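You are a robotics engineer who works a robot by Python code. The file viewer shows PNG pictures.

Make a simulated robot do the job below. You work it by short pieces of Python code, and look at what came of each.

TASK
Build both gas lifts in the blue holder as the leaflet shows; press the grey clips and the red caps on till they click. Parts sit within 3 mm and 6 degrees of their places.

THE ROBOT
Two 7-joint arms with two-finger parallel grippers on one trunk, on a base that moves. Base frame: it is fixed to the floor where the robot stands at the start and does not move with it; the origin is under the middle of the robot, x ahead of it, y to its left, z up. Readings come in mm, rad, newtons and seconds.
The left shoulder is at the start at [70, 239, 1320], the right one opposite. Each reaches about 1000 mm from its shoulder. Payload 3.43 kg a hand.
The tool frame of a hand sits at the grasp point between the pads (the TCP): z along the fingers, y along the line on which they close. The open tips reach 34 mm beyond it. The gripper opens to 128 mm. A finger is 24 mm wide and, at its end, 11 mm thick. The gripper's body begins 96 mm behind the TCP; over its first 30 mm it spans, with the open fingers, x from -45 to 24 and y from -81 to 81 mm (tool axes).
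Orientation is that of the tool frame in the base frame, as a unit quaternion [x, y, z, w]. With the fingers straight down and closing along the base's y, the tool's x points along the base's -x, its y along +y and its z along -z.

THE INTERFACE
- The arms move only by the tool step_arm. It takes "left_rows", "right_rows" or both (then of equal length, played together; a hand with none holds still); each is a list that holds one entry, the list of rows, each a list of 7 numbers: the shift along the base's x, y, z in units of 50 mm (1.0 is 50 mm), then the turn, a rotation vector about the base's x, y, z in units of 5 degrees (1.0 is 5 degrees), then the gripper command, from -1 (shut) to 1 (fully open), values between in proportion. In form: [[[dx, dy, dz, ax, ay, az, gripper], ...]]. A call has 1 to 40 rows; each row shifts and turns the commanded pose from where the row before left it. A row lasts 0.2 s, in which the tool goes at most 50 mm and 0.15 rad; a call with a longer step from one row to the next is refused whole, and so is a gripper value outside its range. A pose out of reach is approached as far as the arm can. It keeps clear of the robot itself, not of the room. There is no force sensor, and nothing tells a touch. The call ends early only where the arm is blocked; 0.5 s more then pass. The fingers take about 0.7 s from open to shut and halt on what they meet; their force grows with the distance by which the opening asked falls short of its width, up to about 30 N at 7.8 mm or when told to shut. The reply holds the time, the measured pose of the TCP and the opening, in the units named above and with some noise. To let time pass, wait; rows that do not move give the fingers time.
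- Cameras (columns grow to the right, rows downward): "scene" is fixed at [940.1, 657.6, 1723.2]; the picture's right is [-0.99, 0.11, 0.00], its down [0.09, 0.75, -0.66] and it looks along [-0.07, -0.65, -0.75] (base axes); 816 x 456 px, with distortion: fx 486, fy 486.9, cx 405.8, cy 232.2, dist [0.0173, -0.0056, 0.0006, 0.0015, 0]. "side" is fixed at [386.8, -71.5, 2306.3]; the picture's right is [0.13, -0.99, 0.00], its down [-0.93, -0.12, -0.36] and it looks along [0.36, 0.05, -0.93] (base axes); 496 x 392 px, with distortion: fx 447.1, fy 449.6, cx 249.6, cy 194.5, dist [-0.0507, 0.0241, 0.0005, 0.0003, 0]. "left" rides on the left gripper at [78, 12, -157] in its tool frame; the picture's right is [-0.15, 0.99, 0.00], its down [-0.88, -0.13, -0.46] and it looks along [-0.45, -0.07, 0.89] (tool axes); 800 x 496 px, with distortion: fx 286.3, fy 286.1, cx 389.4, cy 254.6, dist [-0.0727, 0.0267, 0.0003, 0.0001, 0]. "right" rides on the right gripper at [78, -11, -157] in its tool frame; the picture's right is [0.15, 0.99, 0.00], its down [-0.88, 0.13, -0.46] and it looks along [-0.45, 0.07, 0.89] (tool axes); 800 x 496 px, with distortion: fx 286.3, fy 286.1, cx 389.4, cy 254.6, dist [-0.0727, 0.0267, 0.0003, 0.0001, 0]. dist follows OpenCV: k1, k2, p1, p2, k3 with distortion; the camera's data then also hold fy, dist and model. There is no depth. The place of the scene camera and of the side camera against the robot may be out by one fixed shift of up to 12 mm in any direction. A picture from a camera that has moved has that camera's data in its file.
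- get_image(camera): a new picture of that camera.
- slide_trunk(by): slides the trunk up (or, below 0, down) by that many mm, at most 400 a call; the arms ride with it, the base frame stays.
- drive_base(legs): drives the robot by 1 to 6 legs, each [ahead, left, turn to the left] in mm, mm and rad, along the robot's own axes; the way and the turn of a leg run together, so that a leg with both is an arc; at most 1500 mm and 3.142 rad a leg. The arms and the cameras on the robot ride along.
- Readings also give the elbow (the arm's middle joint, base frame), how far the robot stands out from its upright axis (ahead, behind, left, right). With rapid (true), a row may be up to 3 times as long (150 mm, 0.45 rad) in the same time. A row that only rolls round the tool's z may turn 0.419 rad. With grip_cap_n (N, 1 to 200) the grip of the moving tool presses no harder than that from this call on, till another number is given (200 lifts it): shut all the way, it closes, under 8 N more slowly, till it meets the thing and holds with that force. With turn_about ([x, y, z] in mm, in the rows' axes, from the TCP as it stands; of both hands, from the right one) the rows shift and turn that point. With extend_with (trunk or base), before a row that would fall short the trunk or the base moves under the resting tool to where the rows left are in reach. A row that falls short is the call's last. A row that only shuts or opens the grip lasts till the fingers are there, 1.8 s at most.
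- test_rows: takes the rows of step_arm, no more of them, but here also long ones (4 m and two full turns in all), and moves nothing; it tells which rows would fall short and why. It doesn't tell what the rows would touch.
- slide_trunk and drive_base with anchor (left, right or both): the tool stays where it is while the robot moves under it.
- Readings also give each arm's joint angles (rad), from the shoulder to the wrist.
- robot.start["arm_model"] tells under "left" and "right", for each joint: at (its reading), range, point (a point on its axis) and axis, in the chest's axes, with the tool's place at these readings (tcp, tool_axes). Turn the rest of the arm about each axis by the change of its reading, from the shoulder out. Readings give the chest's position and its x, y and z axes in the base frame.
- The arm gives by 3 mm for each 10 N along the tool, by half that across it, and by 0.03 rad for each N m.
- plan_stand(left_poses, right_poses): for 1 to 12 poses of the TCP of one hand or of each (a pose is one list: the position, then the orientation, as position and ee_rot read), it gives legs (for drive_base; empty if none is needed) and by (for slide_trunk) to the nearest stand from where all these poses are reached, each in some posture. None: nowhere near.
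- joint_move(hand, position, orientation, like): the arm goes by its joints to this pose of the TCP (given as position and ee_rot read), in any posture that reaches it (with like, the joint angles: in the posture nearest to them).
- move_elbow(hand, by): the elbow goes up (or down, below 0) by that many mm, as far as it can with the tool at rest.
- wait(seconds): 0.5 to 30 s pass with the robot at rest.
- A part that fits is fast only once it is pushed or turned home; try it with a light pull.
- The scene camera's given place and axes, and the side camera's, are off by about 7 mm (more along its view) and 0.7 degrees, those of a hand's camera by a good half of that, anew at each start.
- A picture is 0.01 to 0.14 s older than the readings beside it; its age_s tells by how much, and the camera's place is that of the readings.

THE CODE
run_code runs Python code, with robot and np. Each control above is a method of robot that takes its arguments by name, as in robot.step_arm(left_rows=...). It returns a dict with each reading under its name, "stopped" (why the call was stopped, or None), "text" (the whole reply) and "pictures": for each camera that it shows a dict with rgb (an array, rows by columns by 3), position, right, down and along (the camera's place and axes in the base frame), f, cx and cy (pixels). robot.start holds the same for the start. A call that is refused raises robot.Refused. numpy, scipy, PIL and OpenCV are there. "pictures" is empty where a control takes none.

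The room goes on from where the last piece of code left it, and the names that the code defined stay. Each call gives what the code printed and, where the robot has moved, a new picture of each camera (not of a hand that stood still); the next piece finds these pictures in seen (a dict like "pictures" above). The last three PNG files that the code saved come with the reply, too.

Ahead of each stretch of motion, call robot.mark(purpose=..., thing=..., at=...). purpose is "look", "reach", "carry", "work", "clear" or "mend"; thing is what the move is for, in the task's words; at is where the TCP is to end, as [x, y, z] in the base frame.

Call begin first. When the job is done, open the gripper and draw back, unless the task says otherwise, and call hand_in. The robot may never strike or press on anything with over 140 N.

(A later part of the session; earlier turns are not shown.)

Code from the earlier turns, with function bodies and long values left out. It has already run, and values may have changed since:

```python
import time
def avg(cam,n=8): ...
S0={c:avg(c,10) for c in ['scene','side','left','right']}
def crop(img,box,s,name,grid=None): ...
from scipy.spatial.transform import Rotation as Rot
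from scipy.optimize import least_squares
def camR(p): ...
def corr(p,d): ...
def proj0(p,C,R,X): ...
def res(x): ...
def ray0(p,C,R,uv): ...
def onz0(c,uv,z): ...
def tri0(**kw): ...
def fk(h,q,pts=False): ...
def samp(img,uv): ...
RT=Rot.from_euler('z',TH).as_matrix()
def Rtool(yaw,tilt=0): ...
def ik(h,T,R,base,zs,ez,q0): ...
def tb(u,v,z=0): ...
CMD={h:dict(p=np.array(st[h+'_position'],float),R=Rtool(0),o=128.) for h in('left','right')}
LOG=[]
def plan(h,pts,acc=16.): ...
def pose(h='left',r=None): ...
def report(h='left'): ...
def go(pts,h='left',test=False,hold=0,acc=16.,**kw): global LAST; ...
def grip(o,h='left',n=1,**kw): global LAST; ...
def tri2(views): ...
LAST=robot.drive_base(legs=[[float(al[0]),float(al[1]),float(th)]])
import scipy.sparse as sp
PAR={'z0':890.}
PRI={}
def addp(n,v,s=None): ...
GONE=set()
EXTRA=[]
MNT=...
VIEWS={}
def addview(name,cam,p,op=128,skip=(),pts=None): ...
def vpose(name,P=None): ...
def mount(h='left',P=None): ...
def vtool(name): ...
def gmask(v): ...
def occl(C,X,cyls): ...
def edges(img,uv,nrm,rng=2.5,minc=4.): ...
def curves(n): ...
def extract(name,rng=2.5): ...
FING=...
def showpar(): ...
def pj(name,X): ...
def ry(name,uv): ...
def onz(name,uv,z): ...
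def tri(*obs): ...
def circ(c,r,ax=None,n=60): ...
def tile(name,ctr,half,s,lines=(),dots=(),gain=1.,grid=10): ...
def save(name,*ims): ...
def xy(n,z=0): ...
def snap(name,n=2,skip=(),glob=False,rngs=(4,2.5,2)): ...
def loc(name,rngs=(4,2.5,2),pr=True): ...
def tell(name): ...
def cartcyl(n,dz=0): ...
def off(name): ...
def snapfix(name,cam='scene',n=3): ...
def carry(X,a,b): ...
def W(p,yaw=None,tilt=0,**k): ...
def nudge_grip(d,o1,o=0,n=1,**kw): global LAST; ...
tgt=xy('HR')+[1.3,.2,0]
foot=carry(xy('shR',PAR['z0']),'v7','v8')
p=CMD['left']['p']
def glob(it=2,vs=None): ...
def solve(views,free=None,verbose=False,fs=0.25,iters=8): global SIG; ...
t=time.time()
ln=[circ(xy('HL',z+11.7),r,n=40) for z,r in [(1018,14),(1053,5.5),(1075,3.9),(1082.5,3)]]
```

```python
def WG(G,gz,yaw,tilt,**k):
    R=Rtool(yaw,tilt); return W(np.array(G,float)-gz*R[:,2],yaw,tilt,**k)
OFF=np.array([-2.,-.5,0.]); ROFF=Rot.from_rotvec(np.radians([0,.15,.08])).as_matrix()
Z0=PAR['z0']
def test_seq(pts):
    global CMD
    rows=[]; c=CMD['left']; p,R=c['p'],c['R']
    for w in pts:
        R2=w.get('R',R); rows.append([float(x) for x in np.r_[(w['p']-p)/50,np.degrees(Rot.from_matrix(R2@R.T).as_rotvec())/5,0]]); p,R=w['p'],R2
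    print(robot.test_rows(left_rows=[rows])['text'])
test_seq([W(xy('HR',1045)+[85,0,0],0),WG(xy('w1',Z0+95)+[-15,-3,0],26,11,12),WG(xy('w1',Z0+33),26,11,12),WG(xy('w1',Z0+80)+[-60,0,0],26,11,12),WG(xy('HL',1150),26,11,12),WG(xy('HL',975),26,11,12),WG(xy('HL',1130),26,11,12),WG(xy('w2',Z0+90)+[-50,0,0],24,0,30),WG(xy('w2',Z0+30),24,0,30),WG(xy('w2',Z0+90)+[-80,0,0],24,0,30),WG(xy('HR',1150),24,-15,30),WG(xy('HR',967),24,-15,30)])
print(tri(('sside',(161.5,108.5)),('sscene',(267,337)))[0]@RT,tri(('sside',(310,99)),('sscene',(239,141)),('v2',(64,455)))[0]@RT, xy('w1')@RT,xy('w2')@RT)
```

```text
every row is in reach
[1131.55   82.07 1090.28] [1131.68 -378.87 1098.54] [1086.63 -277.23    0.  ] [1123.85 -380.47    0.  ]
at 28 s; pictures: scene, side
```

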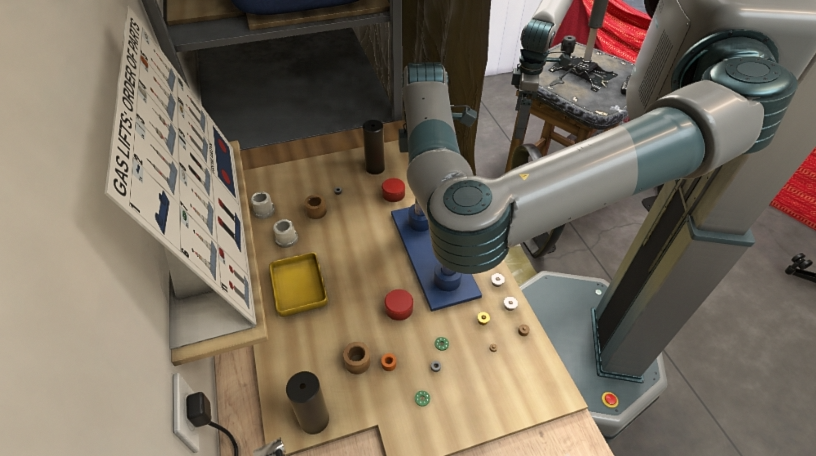

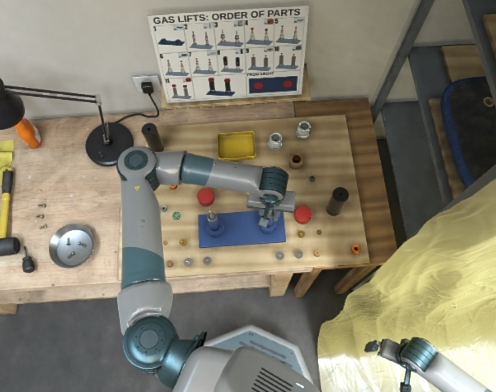

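```python
robot.mark(purpose='clear',thing='right gas cartridge',at=[900,-70,1045])
grip(56)
robot.mark(purpose='reach',thing='white sleeve for the left lift',at=[1114,-63,948])
go([W(xy('HR',1045)+[90,0,0],0,o=64,v=30,r=45),WG(xy('w1',Z0+85)+[-12,-2,0],26,11,12,o=70,r=35),WG(xy('w1',Z0+33),26,11,12,v=18)])
EXTRA[:]=cartcyl('HL',12)+cartcyl('HR',12)
snap('v10')
T,R=vtool('v10'); print('G in tool',R.T@(xy('w1',Z0+33)-T))
slv=[(0,24.5),(8,24.5),(42,22),(44.8,14.4)]
save('a.png',tile('v10',(390,225),(75,70),7,[circ(xy('w1',Z0+z),r) for z,r in slv]))
```

```text
t 28.6 stop None pos [ 817.6  -73.9 1020.6] err [-2.07 -1.94  0.1 ] rot err deg [0.21 0.19 0.08] open 56.2 q [1.408, 0.663, -1.541, 2.014, -1.721, 1.564, -1.503] elb [804.3, 262.9, 1265.4] chest [268.4, -73.4, 1323.1]
t 31.8 stop None pos [1113.7  -61.1  948.8] err [-2.72  1.3   0.85] rot err deg [0.21 0.4  0.07] open 69.0 q [1.363, 0.405, -1.552, 0.958, -1.88, 1.309, -2.059] elb [819.1, 157.4, 1241.3] chest [269.0, -73.7, 1323.1]
v10 71 med px 0.222 [-0.9   0.01 -1.39  0.96 -1.71  0.13]
v10 vis TCP [1113.06  -61.1   948.38] vis-cmd [-3.36  1.3   0.43] [0.03 0.33 0.07] vis-read [-0.64  0.   -0.42] [-0.17 -0.08  0.  ]
G in tool [-0.96 -2.06 26.62]
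at 32 s; pictures: scene, left, side, a.png
```

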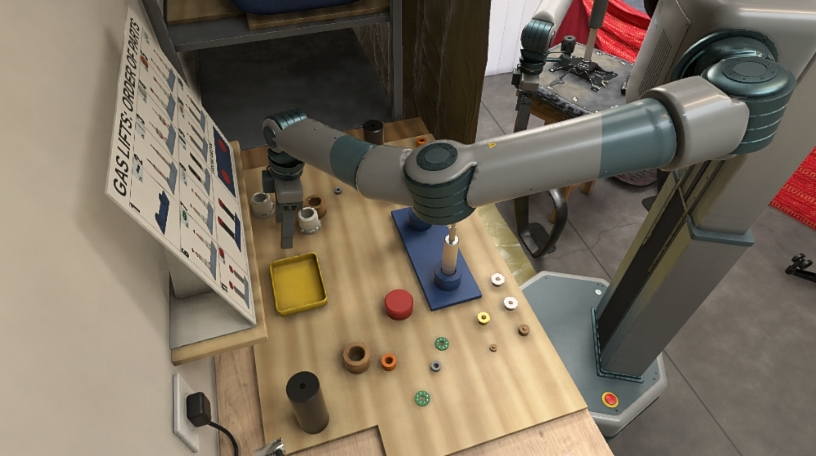

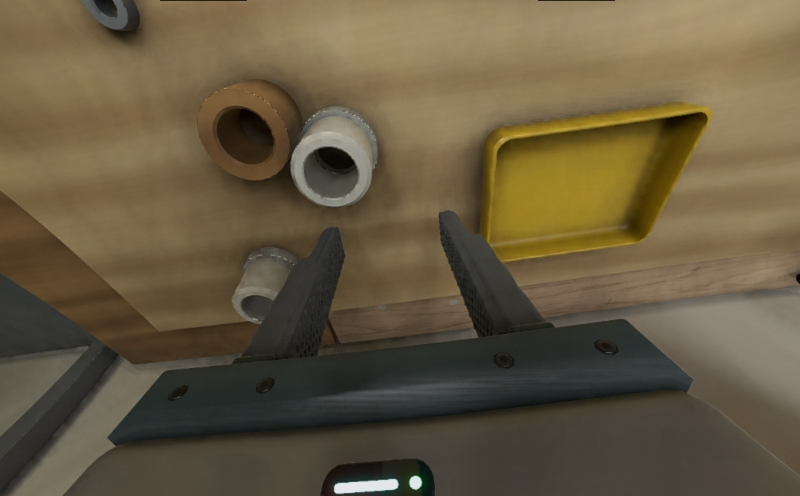

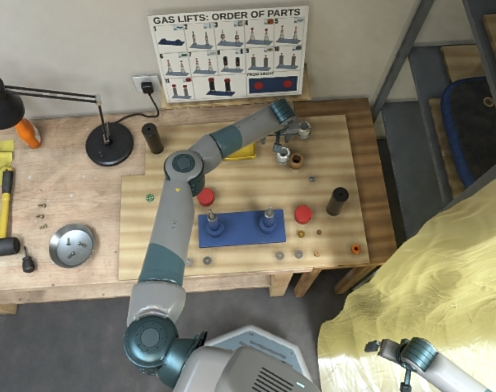

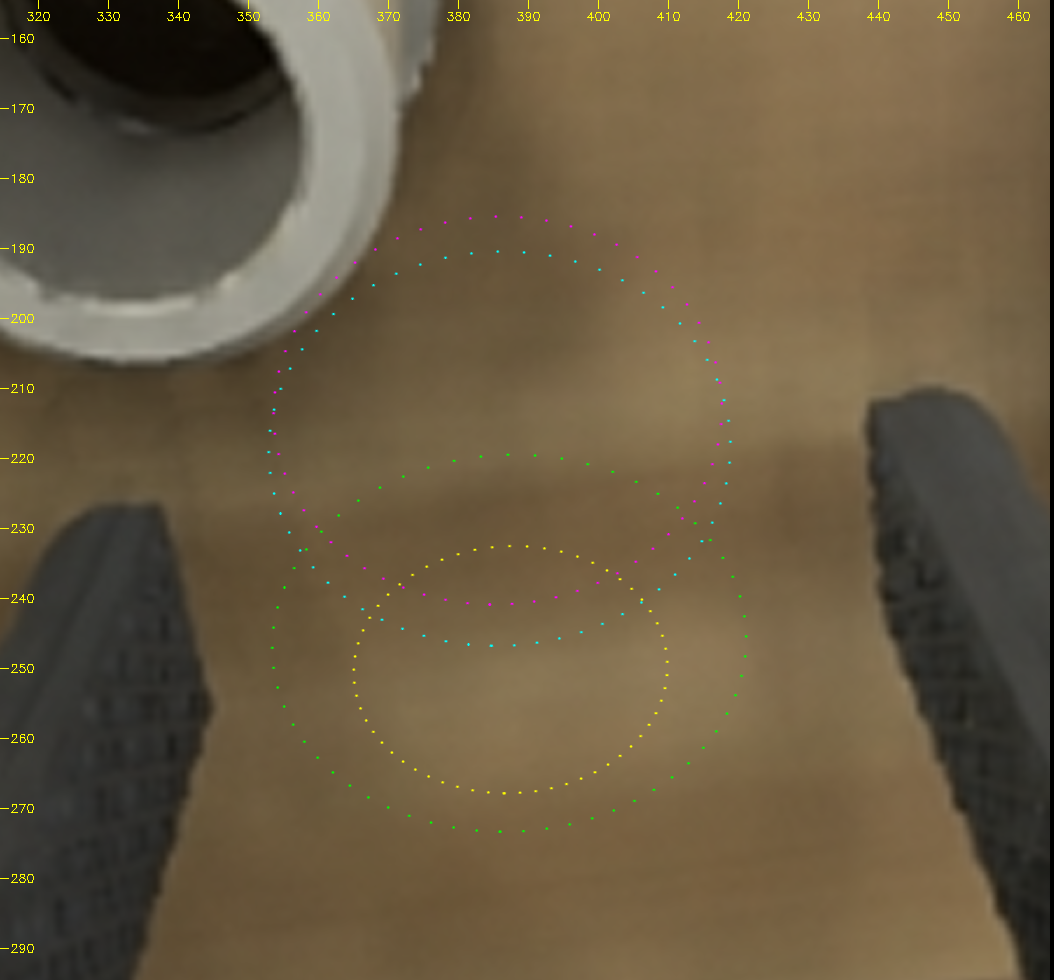

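```python
OLD={}
def moved(n):
    for v in VIEWS.values(): v['skip'].add(n); v['E']=[e for e in v.get('E',[]) if e['n']!=n]
def setxy(n,X): addp(n+'_x',X[0],10); addp(n+'_y',X[1],10)
X=onz('v10',(332,174),PAR['sleeve_z'])[0]; print(X); moved('w1'); setxy('w1',X); VIEWS['v10']['skip'].discard('w1')
snapfix('c10'); snapfix('d10','side')
for rng in (4,2.5,2):
    extract('v10',rng); solve(['v10'],lambda k:k.startswith('v10_') or k.startswith('w1_'))
tell('v10'); print(xy('w1'),xy('shR'),np.linalg.norm(xy('w1')-xy('shR')))
ln=[circ(xy('w1',Z0+z),r) for z,r in slv]+[circ(xy('shR',921),23.3)]
save('a.png',tile('v10',(290,200),(100,130),4.5,ln+[circ(xy('w2',Z0+z),r) for z,r in slv]),tile('c10',(290,215),(45,40),7,ln+[circ(xy('w2',Z0+z),r) for z,r in slv]))
save('b.png',np.abs(VIEWS['c10']['img']-S0['scene']['f32']).clip(0,85).astype(np.uint8)*3)
c=LOG[-2][0]; sv=CMD['left']; CMD['left']=c
rows,_=plan('left',[W(xy('HR',1045)+[90,0,0],0,o=64,v=30,r=45),WG(xy('w1',Z0+85)*0+[1119.7-12,-61.9-2,Z0+85],26,11,12,o=70,r=35),WG([1119.7,-61.9,Z0+33],26,11,12,v=18)]); CMD['left']=sv
print(c['p']+np.cumsum(np.array(rows)[:,:3]*50,0)); print(LAST['text'])
```

```text
[1068.55  -93.63  934.36]
v10 vis TCP [1113.08  -61.06  948.29] vis-cmd [-3.34  1.34  0.34] [0.01 0.35 0.08] vis-read [-0.62  0.04 -0.51] [-0.19 -0.06  0.01]
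[1068.23  -94.33    0.  ] [1053.7  -140.11    0.  ] 48.031666915994116
[[ 827.01  -71.75 1022.53]
 [ 848.08  -71.17 1028.36]
 [ 875.46  -70.41 1035.61]
 [ 903.51  -69.64 1039.31]
 [ 936.78  -68.76 1037.77]
 [ 978.16  -67.69 1028.93]
 [1019.58  -66.62 1019.42]
 [1060.43  -65.57 1010.04]
 [1089.81  -64.69  999.84]
 [1103.27  -64.    986.91]
 [1110.67  -63.35  971.68]
 [1114.68  -62.72  955.36]
 [1116.39  -62.43  947.95]]
time: 31.8
left_position: [1113.7, -61.1, 948.8]
left_ee_rot: [-0.095, 0.99, 0.012, 0.102]
left_opening: 69.0
left_joint angles: [1.363, 0.405, -1.552, 0.958, -1.88, 1.309, -2.059]
left_elbow: [819.1, 157.4, 1241.3]
right_position: [460.4, -482.6, 879.5]
right_ee_rot: [0.143, 0.99, 0.0, -0.001]
right_opening: 128.0
right_joint angles: [0.764, 1.272, -1.471, 2.466, -2.255, 1.347, -1.88]
right_elbow: [255.5, -735.5, 1208.7]
left joints allow a turn about the tool's z of: [0.873, -5.236]
trunk travel left (down, up): [-801.0, 139.0]
robot x, y, heading: [262.8, -70.8, -0.287]
stands out: [850.0, 299.0, 450.0, 710.0]
chest position: [269.0, -73.7, 1323.1]
chest axes: [[0.9588, -0.2841, -0.0037], [0.2842, 0.9588, 0.0009], [0.0033, -0.002, 1.0]]
at 32 s; pictures: a.png, b.png
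```

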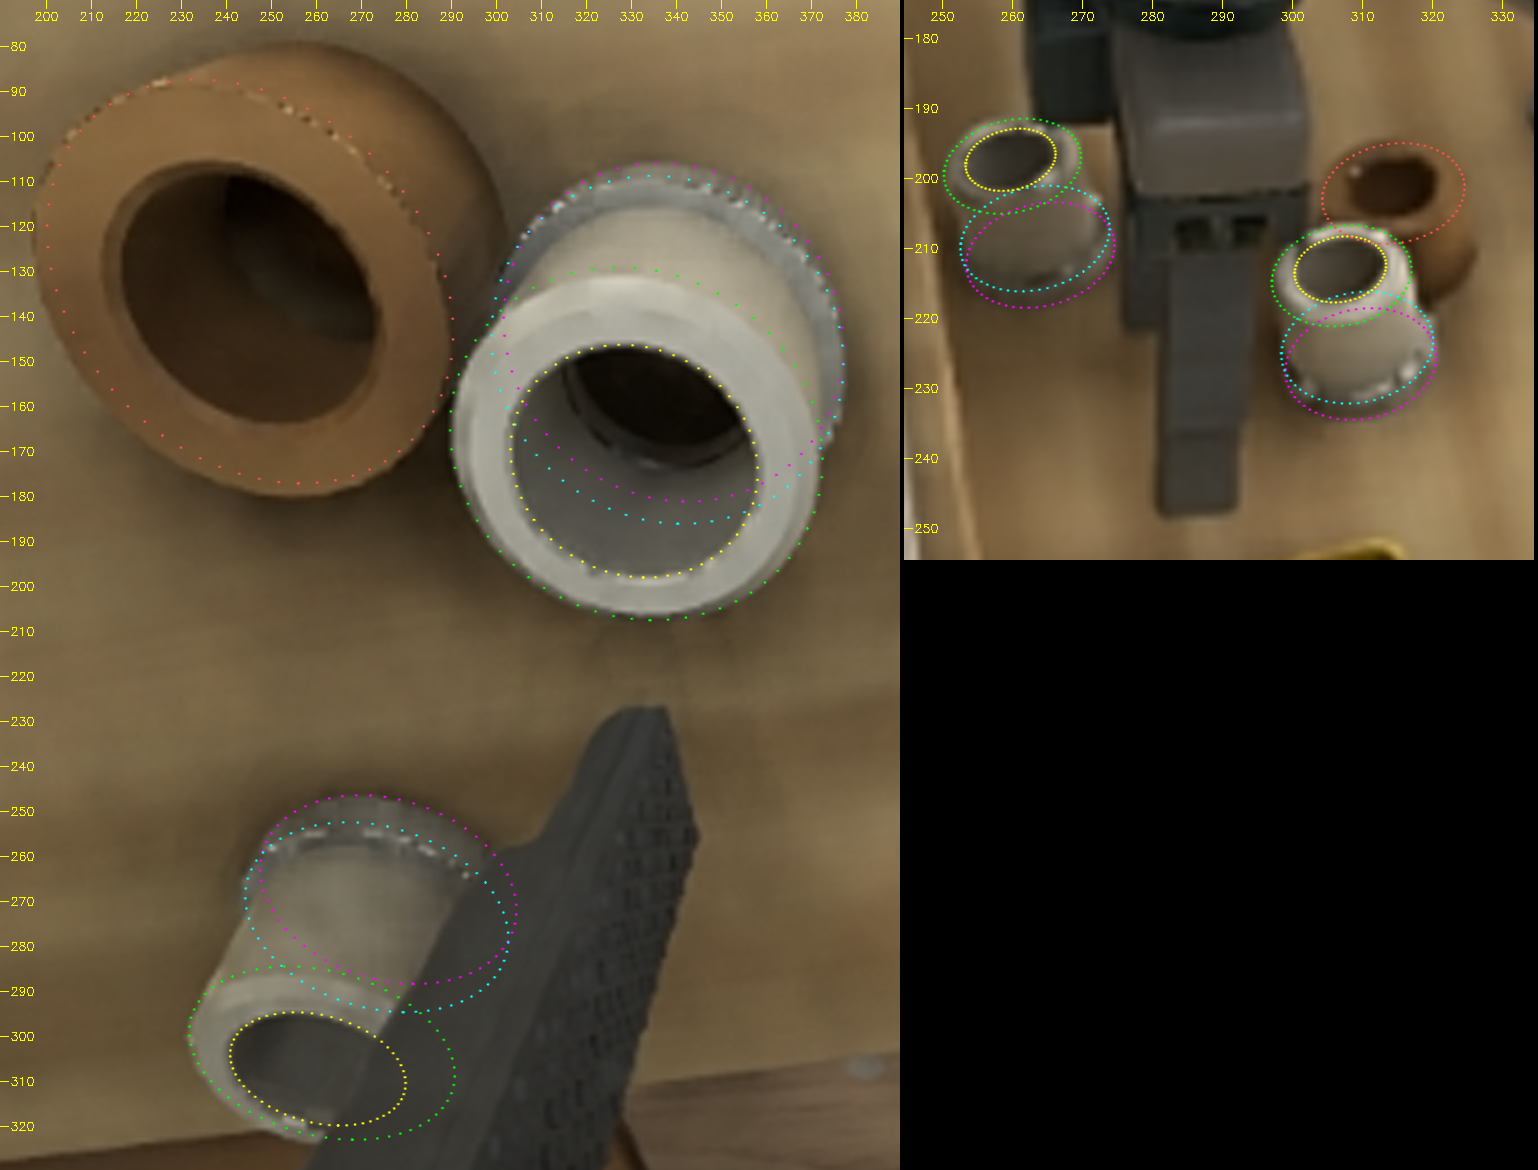

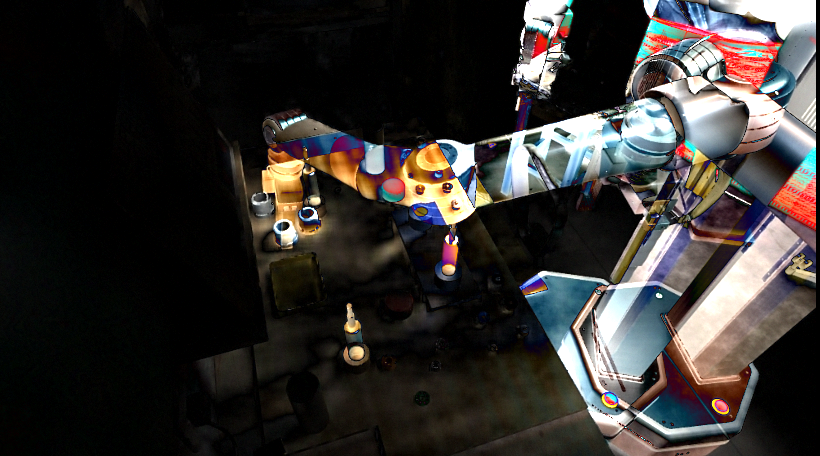

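```python
robot.mark(purpose='mend',thing='white sleeve, found 60 mm from where it stood',at=[1064,-97,948])
OFF=np.array([-3.,1.,.3]); ROFF=Rot.from_rotvec(np.radians([0,.3,.08])).as_matrix()
p=CMD['left']['p']
go([dict(p=p+[-8,-2,42],v=20,r=20),WG(xy('w1',Z0+70),26,35,12,o=66,v=20)],acc=10)
snap('v11')
T,R=vtool('v11'); print('G in tool',R.T@(xy('w1',Z0+70)-T))
save('a.png',tile('v11',(390,205),(85,70),6,[circ(xy('w1',Z0+z),r) for z,r in slv]))
```

```text
t 34.6 stop None pos [1065.2  -97.   984.2] err [-1.61  1.43 -0.45] rot err deg [ 0.12  0.19 -0.05] open 66.8 q [1.405, 0.38, -1.548, 1.122, -1.906, 1.485, -1.478] elb [821.6, 144.9, 1252.0] chest [267.4, -72.6, 1323.2]
v11 306 med px 0.255 [ 0.03 -0.05 -0.22  0.02 -3.88 -0.46]
v11 vis TCP [1064.84  -97.64  984.99] vis-cmd [-1.97  0.79  0.34] [ 0.1   0.18 -0.13] vis-read [-0.36 -0.64  0.79] [-0.02 -0.01 -0.08]
G in tool [ 0.79  0.78 25.89]
at 35 s; pictures: scene, left, side, a.png
```

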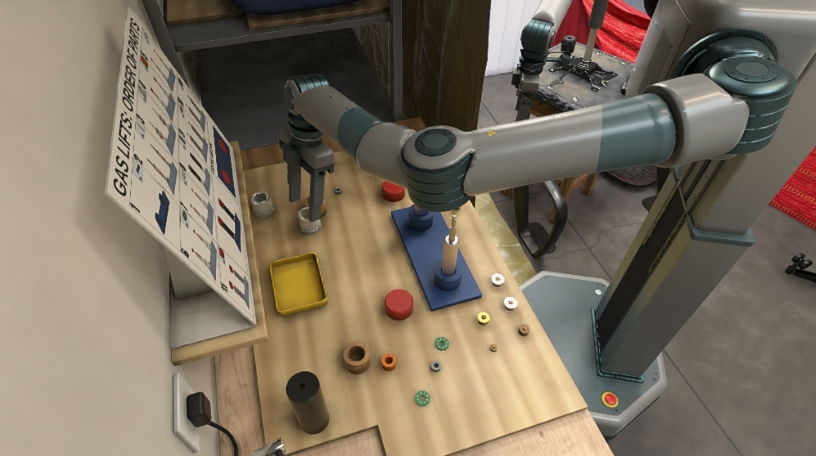

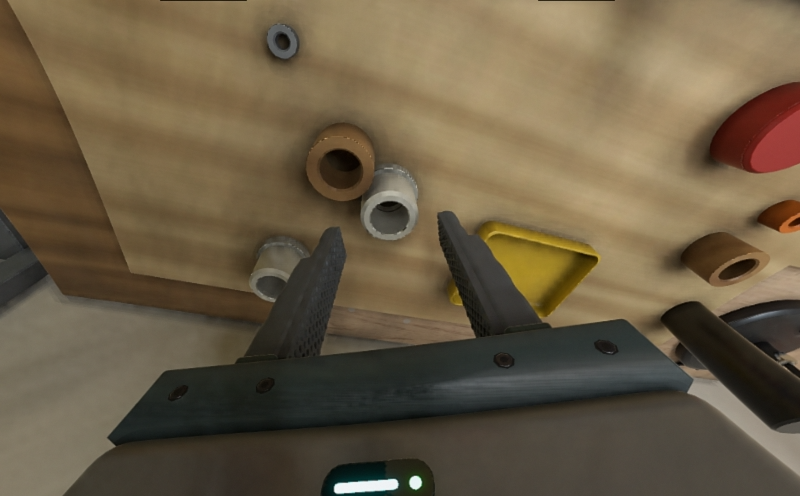

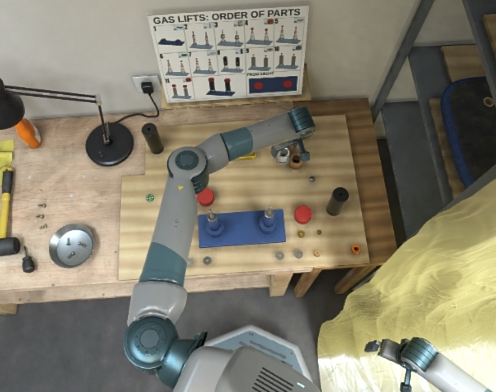

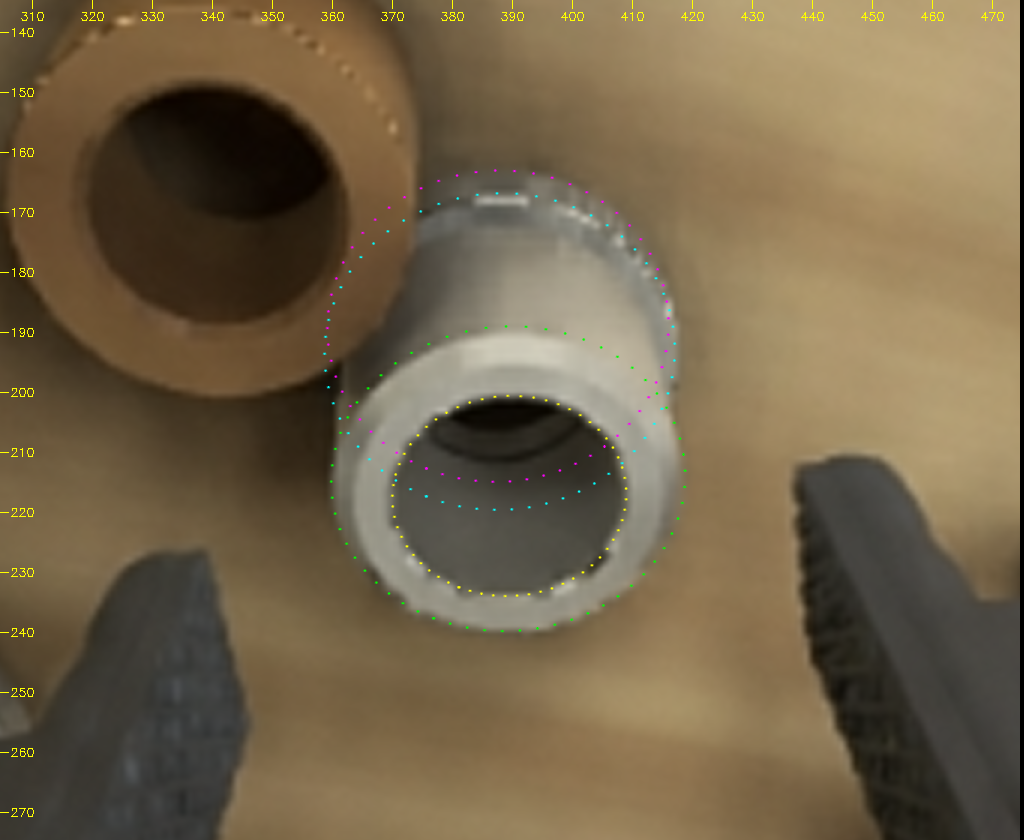

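```python
def setoff(name):
    global OFF,ROFF
    v=VIEWS[name]; T,R=vtool(name); OFF=T-v['cmd']['p']; ROFF=R@v['cmd']['R'].T
setoff('v11')
robot.mark(purpose='reach',thing='white sleeve for the left lift',at=[1065,-97,948])
go([WG(xy('w1',Z0+50)+[.7,.7,0],26,45,12,o=62,v=14,r=8),WG(xy('w1',Z0+33)+[.7,.7,0],26,45,12,o=58,v=12)],acc=10)
grip(0)
snap('v12')
T,R=vtool('v12'); print('G in tool',R.T@(xy('w1',Z0+33)-T))
save('a.png',tile('v12',(390,225),(85,70),6,[circ(xy('w1',Z0+z),r) for z,r in slv]))
```

```text
t 36.6 stop None pos [1065.1  -99.2  947.8] err [-1.98 -0.96  0.19] rot err deg [ 0.24  0.18 -0.3 ] open 58.8 q [1.358, 0.335, -1.555, 1.033, -1.925, 1.468, -1.333] elb [818.4, 129.6, 1235.0] chest [267.5, -72.6, 1323.2]
t 37.6 stop None pos [1065.2  -99.5  947.8] err [-1.88 -1.26  0.19] rot err deg [ 0.07  0.24 -0.09] open 42.2 q [1.358, 0.335, -1.553, 1.031, -1.923, 1.466, -1.337] elb [818.4, 129.6, 1235.0] chest [267.4, -72.6, 1323.2]
v12 277 med px 0.252 [-1.06 -0.56 -1.06  1.64 -1.81  1.18]
v12 vis TCP [1065.1  -100.18  947.82] vis-cmd [-1.98 -1.94  0.2 ] [ 0.01  0.22 -0.21] vis-read [-0.1  -0.68  0.02] [-0.06 -0.01 -0.11]
G in tool [-1.    1.94 26.06]
at 38 s; pictures: scene, left, side, a.png
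```

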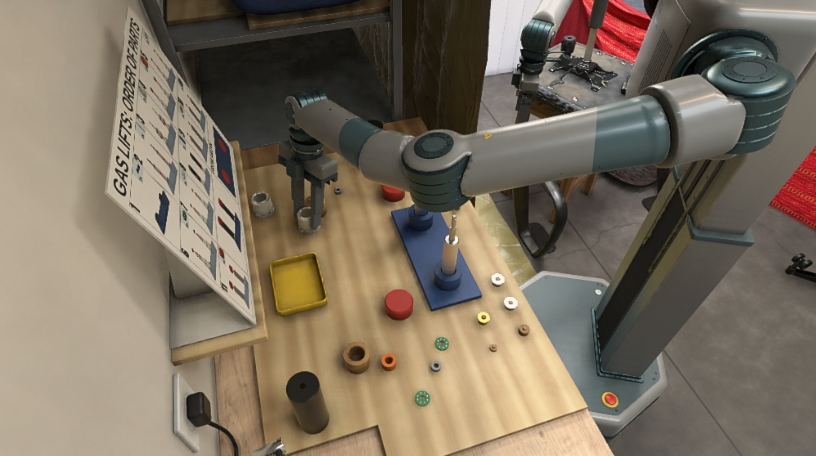

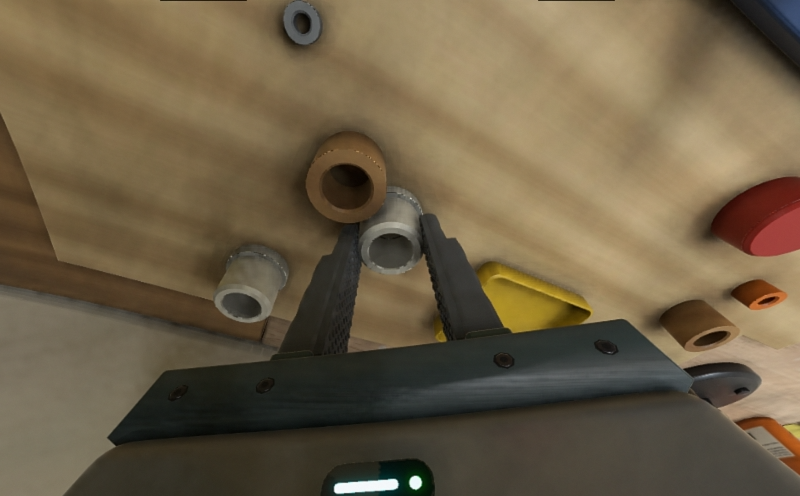

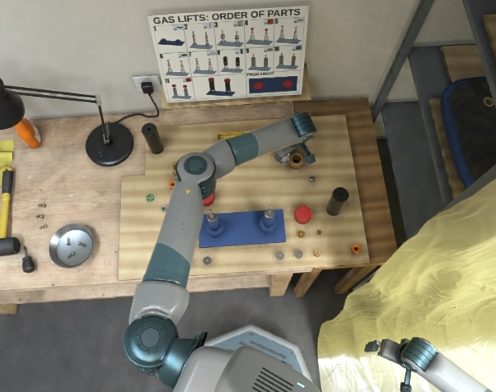

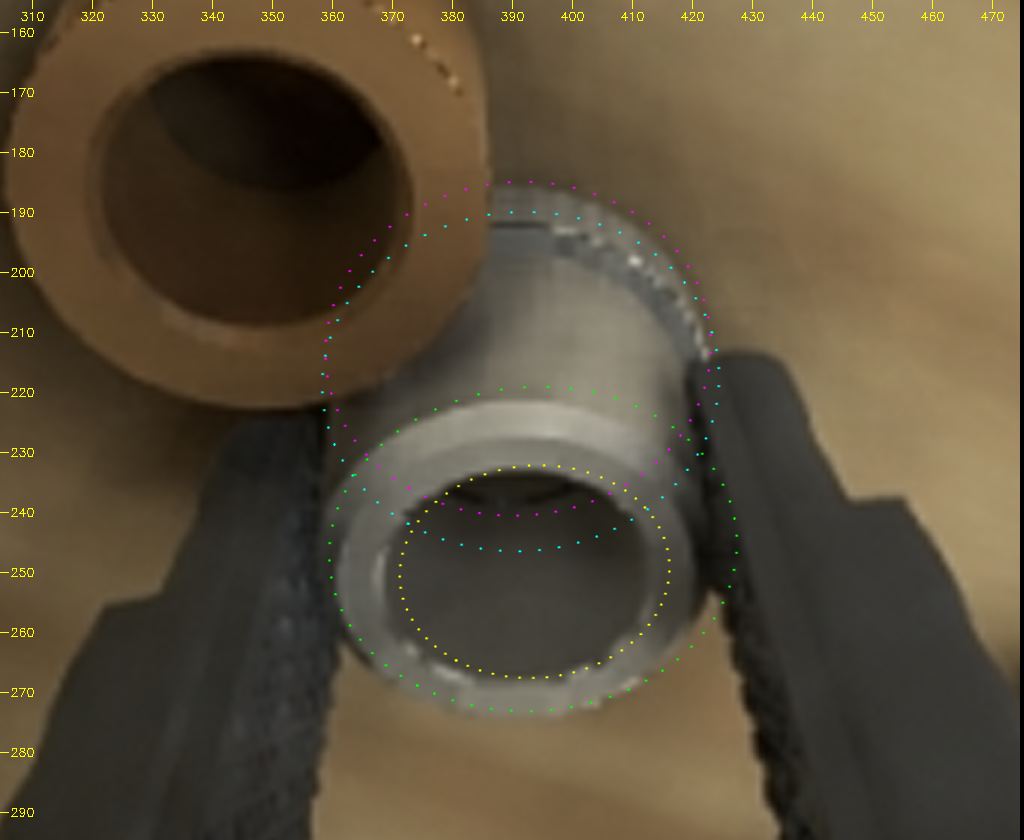

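```python
robot.mark(purpose='carry',thing='white sleeve onto the left cartridge',at=[778,96,1003])
OFF=np.array([-2.8,.3,0]); ROFF=Rot.from_rotvec(np.radians([0.05,.25,0])).as_matrix()
p=CMD['left']['p']; hl=xy('HL')+[-1.3,-.3,0]
go([dict(p=p+[-2,6,70],v=22,r=30),WG(hl+[70,-35,1168],26,11,12,r=40),WG(hl+[0,0,1168],26,11,12,v=25,r=18),WG(hl+[0,0,1074],26,11,12,v=22)],acc=12)
GONE.add('w1'); EXTRA[:]=cartcyl('HL',12)+cartcyl('HR',12)+[(PAR['HL_x'],PAR['HL_y'],28,1040,1090)]
snap('v13'); snapfix('c13')
b0=carry(xy('w1',Z0),'v12','v13'); print(b0,b0-xy('HL'))
cart=lambda n,dz=11.7:[circ(xy(n,z+dz),r,n=40) for z,r in [(1018,14),(1082.5,2.8)]]
ln=[carry(circ(xy('w1',Z0+z),r),'v12','v13') for z,r in ((0,24.5),(44.8,14.4))]+cart('HL')
save('a.png',tile('v13',(390,225),(60,75),7,ln),tile('c13',xy('HL',1050),(30,42),12,ln))
```

```text
t 42.1 stop None pos [ 776.1   96.7 1100.7] err [-3.26  1.62  1.27] rot err deg [-0.08 -0.11  0.41] open 42.2 q [1.506, 1.098, -1.457, 2.457, -1.758, 1.681, -1.312] elb [715.0, 426.5, 1311.6] chest [267.1, -71.7, 1323.2]
v13 534 med px 0.166 [-1.31 -0.51 -0.35  0.89  1.55 -0.09]
v13 vis TCP [ 776.17   96.66 1099.76] vis-cmd [-3.19  1.57  0.32] [-0.07  0.09  0.41] vis-read [ 0.07 -0.04 -0.94] [ 0.01  0.2  -0.  ]
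[ 782.27   99.73 1041.48] [  -0.9     3.01 1041.48]
at 42 s; pictures: scene, left, side, a.png
```

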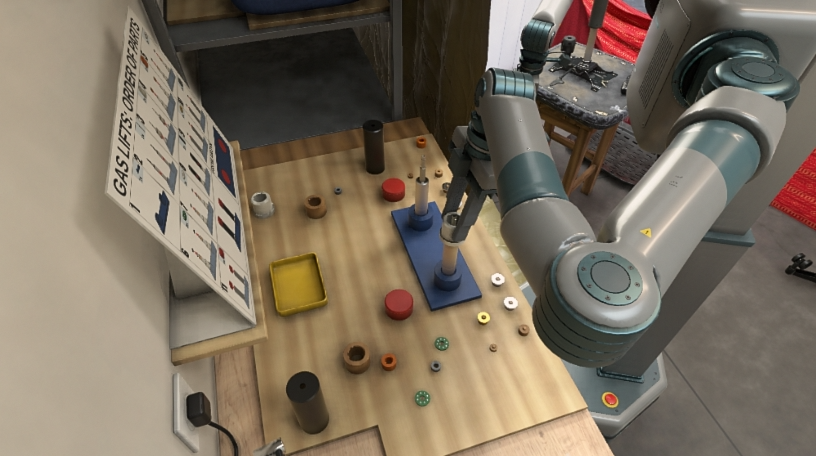

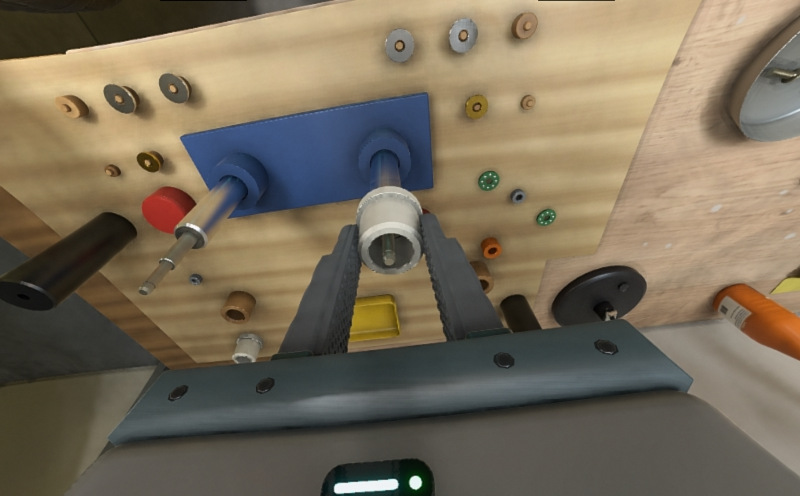

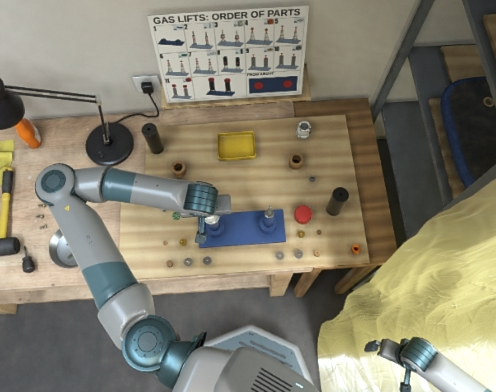

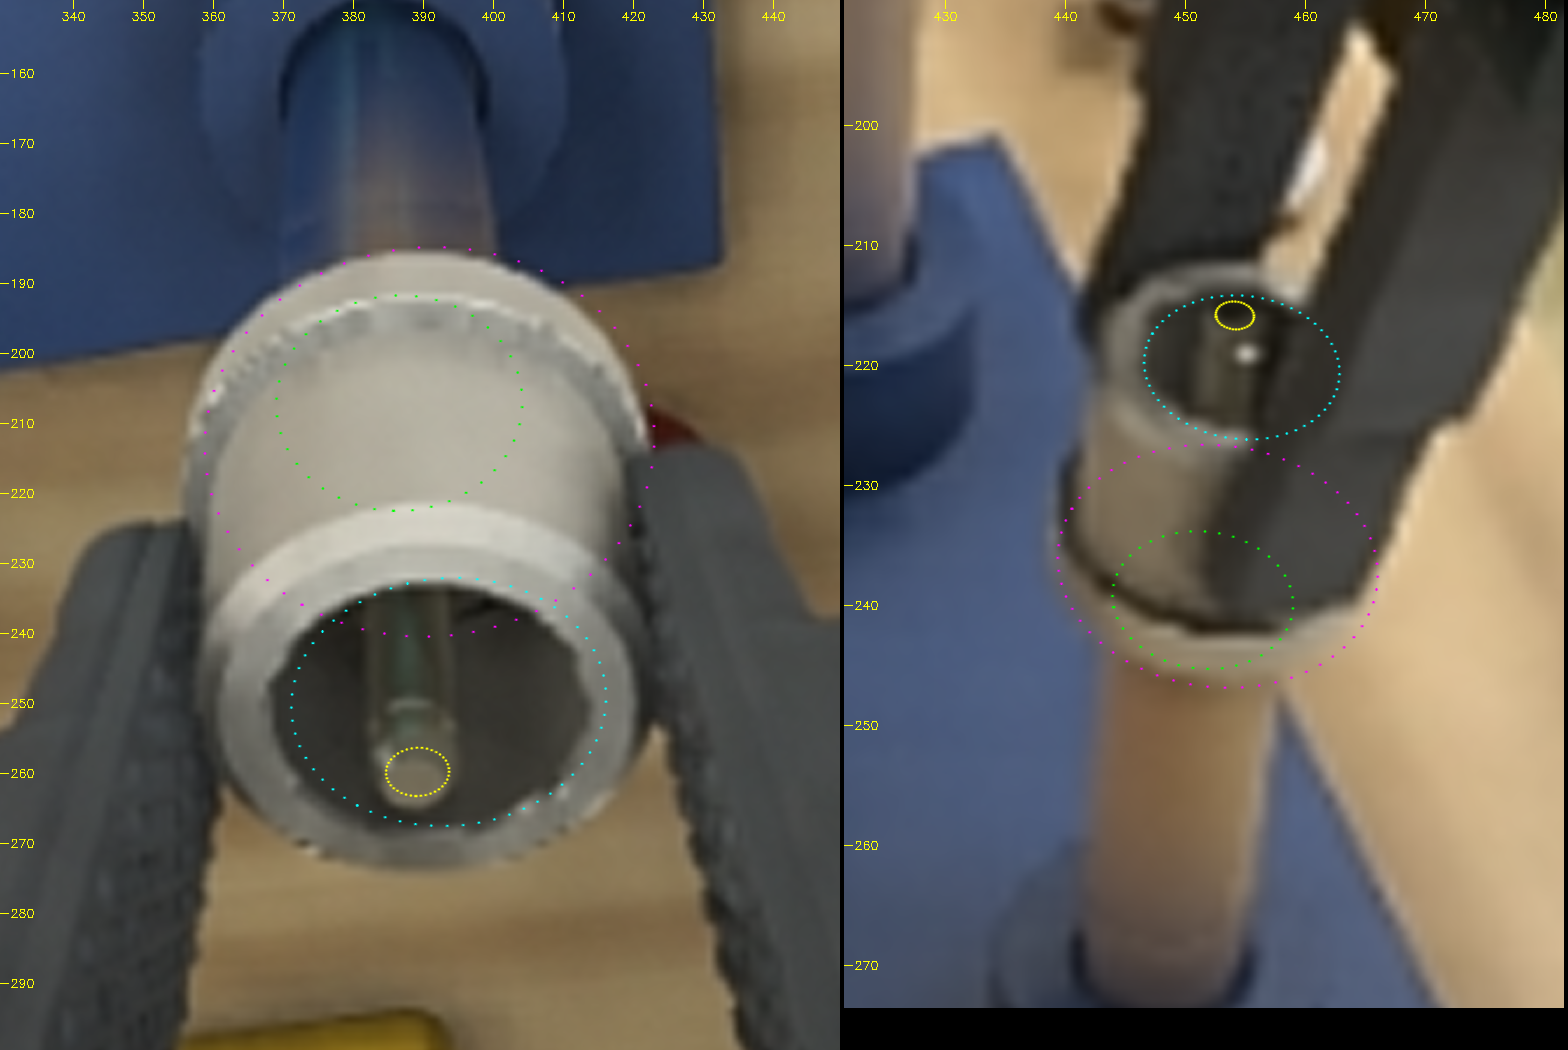

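```python
def fitrev(name,c0,curv,ax0=(0,0,1),sig=(5,5,.05),stilt=1e-4,rngs=(4,2.5,1.8),usemask=True,dr=0.3,minc=6,block=(),pr=False):
    """curv: (kind,z,r[,amin,amax]); returns centre, axis, edge dots"""
    v=VIEWS[name]; p=v['p']; C,R=vpose(name); m=gmask(v) if usemask else np.zeros(v['img'].shape[:2],np.uint8); H,Wd=m.shape
    B0=Rot.align_vectors([ax0],[[0,0,1]])[0].as_matrix(); x=np.r_[np.zeros(5),np.zeros(len(curv))]; c0=np.array(c0,float)
    def frame(x): return c0+x[:3],Rot.from_rotvec([x[3],x[4],0]).as_matrix()@B0
    for rng in rngs:
        c,B=frame(x); Cl=B.T@(C-c); D=np.linalg.norm(Cl[:2]); a0=np.arctan2(Cl[1],Cl[0]); E=[]
        for i,cv in enumerate(curv):
            kind,z,r=cv[:3]; r=r+x[5+i]; half=np.arccos(min(r/D,1)); sc=p['f']/np.linalg.norm(Cl)
            if kind=='side':
                zz=np.linspace(z[0],z[1],max(3,int(abs(z[1]-z[0])*sc*D/np.linalg.norm(Cl)))); ph=np.r_[zz*0+half,zz*0-half]; zz=np.r_[zz,zz]
            else:
                ph=np.linspace(-np.pi,np.pi,int(np.clip(2*np.pi*r*sc/1.2,16,120)),endpoint=False)
                if kind=='far': ph=ph[abs(ph)>=half]
                if kind=='near': ph=ph[abs(ph)<half]
                if len(cv)>3: ph=ph[(abs(ph)>=np.radians(cv[3]))&(abs(ph)<=np.radians(cv[4]))]
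                zz=ph*0+z
            ph=ph+a0; nr=np.c_[np.cos(ph),np.sin(ph),0*ph]; tan=np.tile([0,0,1.],(len(ph),1)) if kind=='side' else np.c_[-nr[:,1],nr[:,0],0*ph]
            X=c+(r*nr+zz[:,None]*[0,0,1])@B.T; uv=proj0(p,C,R,X); tt=proj0(p,C,R,X+.1*tan@B.T)-uv; nn=np.c_[tt[:,1],-tt[:,0]]/np.linalg.norm(tt,axis=1,keepdims=True)
            w=abs(((proj0(p,C,R,X+.1*nr@B.T)-uv)*nn).sum(1)*10)
            ok=(uv[:,0]>5)&(uv[:,0]<Wd-6)&(uv[:,1]>5)&(uv[:,1]<H-6); ok[ok]=m[uv[ok,1].astype(int),uv[ok,0].astype(int)]==0
            if len(block): ok&=~occl(C,X,block)
            if not ok.any(): continue
            e,g,con=edges(v['img'],uv[ok],nn[ok],rng,minc)
            if g.any(): E.append((i,e[g],ray0(p,C,R,e[g]),w[ok][g]*np.clip(con[g]/25,.3,1)))
        def f(x):
            c,B=frame(x); Cl=B.T@(C-c); o=[]
            for i,_,d,w in E:
                kind,z,r=curv[i][:3]; d=d@B
                a=abs(d[:,0]*Cl[1]-d[:,1]*Cl[0])/np.linalg.norm(d[:,:2],axis=1) if kind=='side' else np.linalg.norm(Cl[:2]+d[:,:2]*((z-Cl[2])/d[:,2])[:,None],axis=1)
                o.append((a-r-x[5+i])*w)
            return np.concatenate(o)
        S=np.r_[sig,stilt,stilt,np.broadcast_to(dr,len(curv))]
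        for _ in range(4):
            wt=.5/.25/np.sqrt(1+(f(x)/(.25 if rng<3 else .7))**2)
            s=least_squares(lambda y:np.r_[f(y*S)*wt,y],x/S); x=s.x*S
    c,B=frame(x); sd=np.sqrt(np.diag(np.linalg.inv(s.jac.T@s.jac)))*S
    if pr: print(name,'c',c,'sd',sd[:3],'tilt deg',np.degrees(B[:2,2]),'dr',x[5:],'med',np.median(abs(f(x))).round(2),[len(e[1]) for e in E])
    return c,B[:,2],np.concatenate([e[1] for e in E])
SLV=[('all',44.8,14.35),('near',0,24.3),('far',44.8,19,140,180),('near',41,21.4,0,50)]
for n in('v10','v11'): c,a,d=fitrev(n,xy('w1',Z0),SLV,pr=True,dr=1)
c,a,d=fitrev('v11',xy('w1',Z0),SLV,pr=True,dr=1); i1=tile('v11',(390,205),(45,50),7,dots=d)
c,a,d=fitrev('v13',b0+[0,-2,0],SLV,pr=True,stilt=.02,dr=.3); i2=tile('v13',(390,225),(45,55),7,dots=d)
print('tip',onz('v13',(389,260.6),1094.7),xy('HL'))
save('a.png',i1,i2)
```

```text
v10 c [1068.25  -94.36  889.52] sd [0.05 0.04 0.05] tilt deg [0. 0.] dr [-0.03  0.03  0.55 -0.54] med 0.14 [106, 38, 27, 33]
v11 c [1068.26  -94.5   889.52] sd [0.08 0.07 0.05] tilt deg [-0.  0.] dr [ 0.03  0.08  0.9  -0.87] med 0.14 [85, 40, 27, 31]
v11 c [1068.26  -94.5   889.52] sd [0.08 0.07 0.05] tilt deg [-0.  0.] dr [ 0.03  0.08  0.9  -0.87] med 0.14 [85, 40, 27, 31]
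v13 c [ 783.01   98.2  1041.48] sd [0.26 0.1  0.05] tilt deg [-0.31 -0.29] dr [ 0.09  0.37  0.57 -0.83] med 0.19 [98, 51, 27, 33]
tip [[ 783.39   96.61 1094.7 ]] [783.17  96.71   0.  ]
at 42 s; pictures: a.png
```

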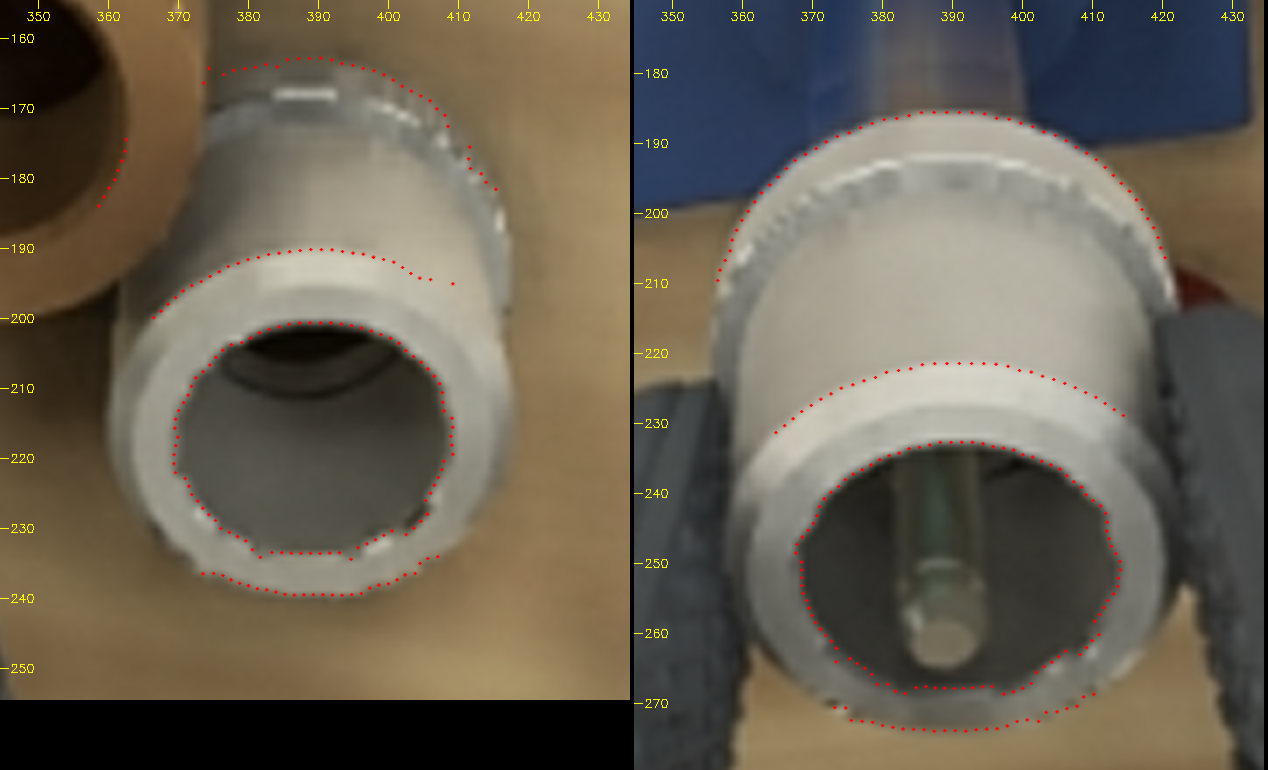

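```python
def dz(): return pose()[0][2]-CMD['left']['p'][2]
p=CMD['left']['p']+[.3,-1.4,0]
go([dict(p=p+[0,0,-5],v=6,r=2),dict(p=p+[0,0,-24],v=7)],acc=8)
if dz()<3:
    go([dict(p=p+[0,0,-98],v=18)],acc=8)
snap('v14')
c14,a,d=fitrev('v14',carry([783.01,98.2,1041.48],'v13','v14'),SLV,pr=True,stilt=.02,dr=.3)
save('a.png',tile('v14',(390,255),(70,100),6,dots=d))
```

```text
t 43.5 stop None pos [ 776.5   94.7 1076.8] err [-3.16  1.02  1.37] rot err deg [-0.08 -0.11  0.41] open 42.2 q [1.487, 1.091, -1.518, 2.452, -1.82, 1.641, -1.304] elb [720.7, 422.2, 1303.9] chest [266.6, -72.9, 1320.0]
t 45.5 stop None pos [ 777.1   94.4 1002.4] err [-2.56  0.72  0.97] rot err deg [-0.08 -0.11  0.41] open 42.2 q [1.328, 1.084, -1.59, 2.419, -2.03, 1.553, -1.302] elb [714.7, 426.3, 1265.9] chest [266.5, -72.9, 1320.0]
v14 520 med px 0.210 [-2.   -0.32  0.34  2.2  -0.2   0.31]
v14 vis TCP [ 777.2    95.42 1001.08] vis-cmd [-2.46  1.74 -0.35] [-0.15  0.05  0.36] vis-read [ 0.1   1.02 -1.32] [-0.08  0.16 -0.05]
v14 c [784.06  96.83 942.81] sd [0.28 0.1  0.05] tilt deg [ 0.24 -0.27] dr [ 0.79  0.44  0.   -0.48] med 0.12 [83, 51, 8, 33]
at 45 s; pictures: scene, left, side, a.png
```

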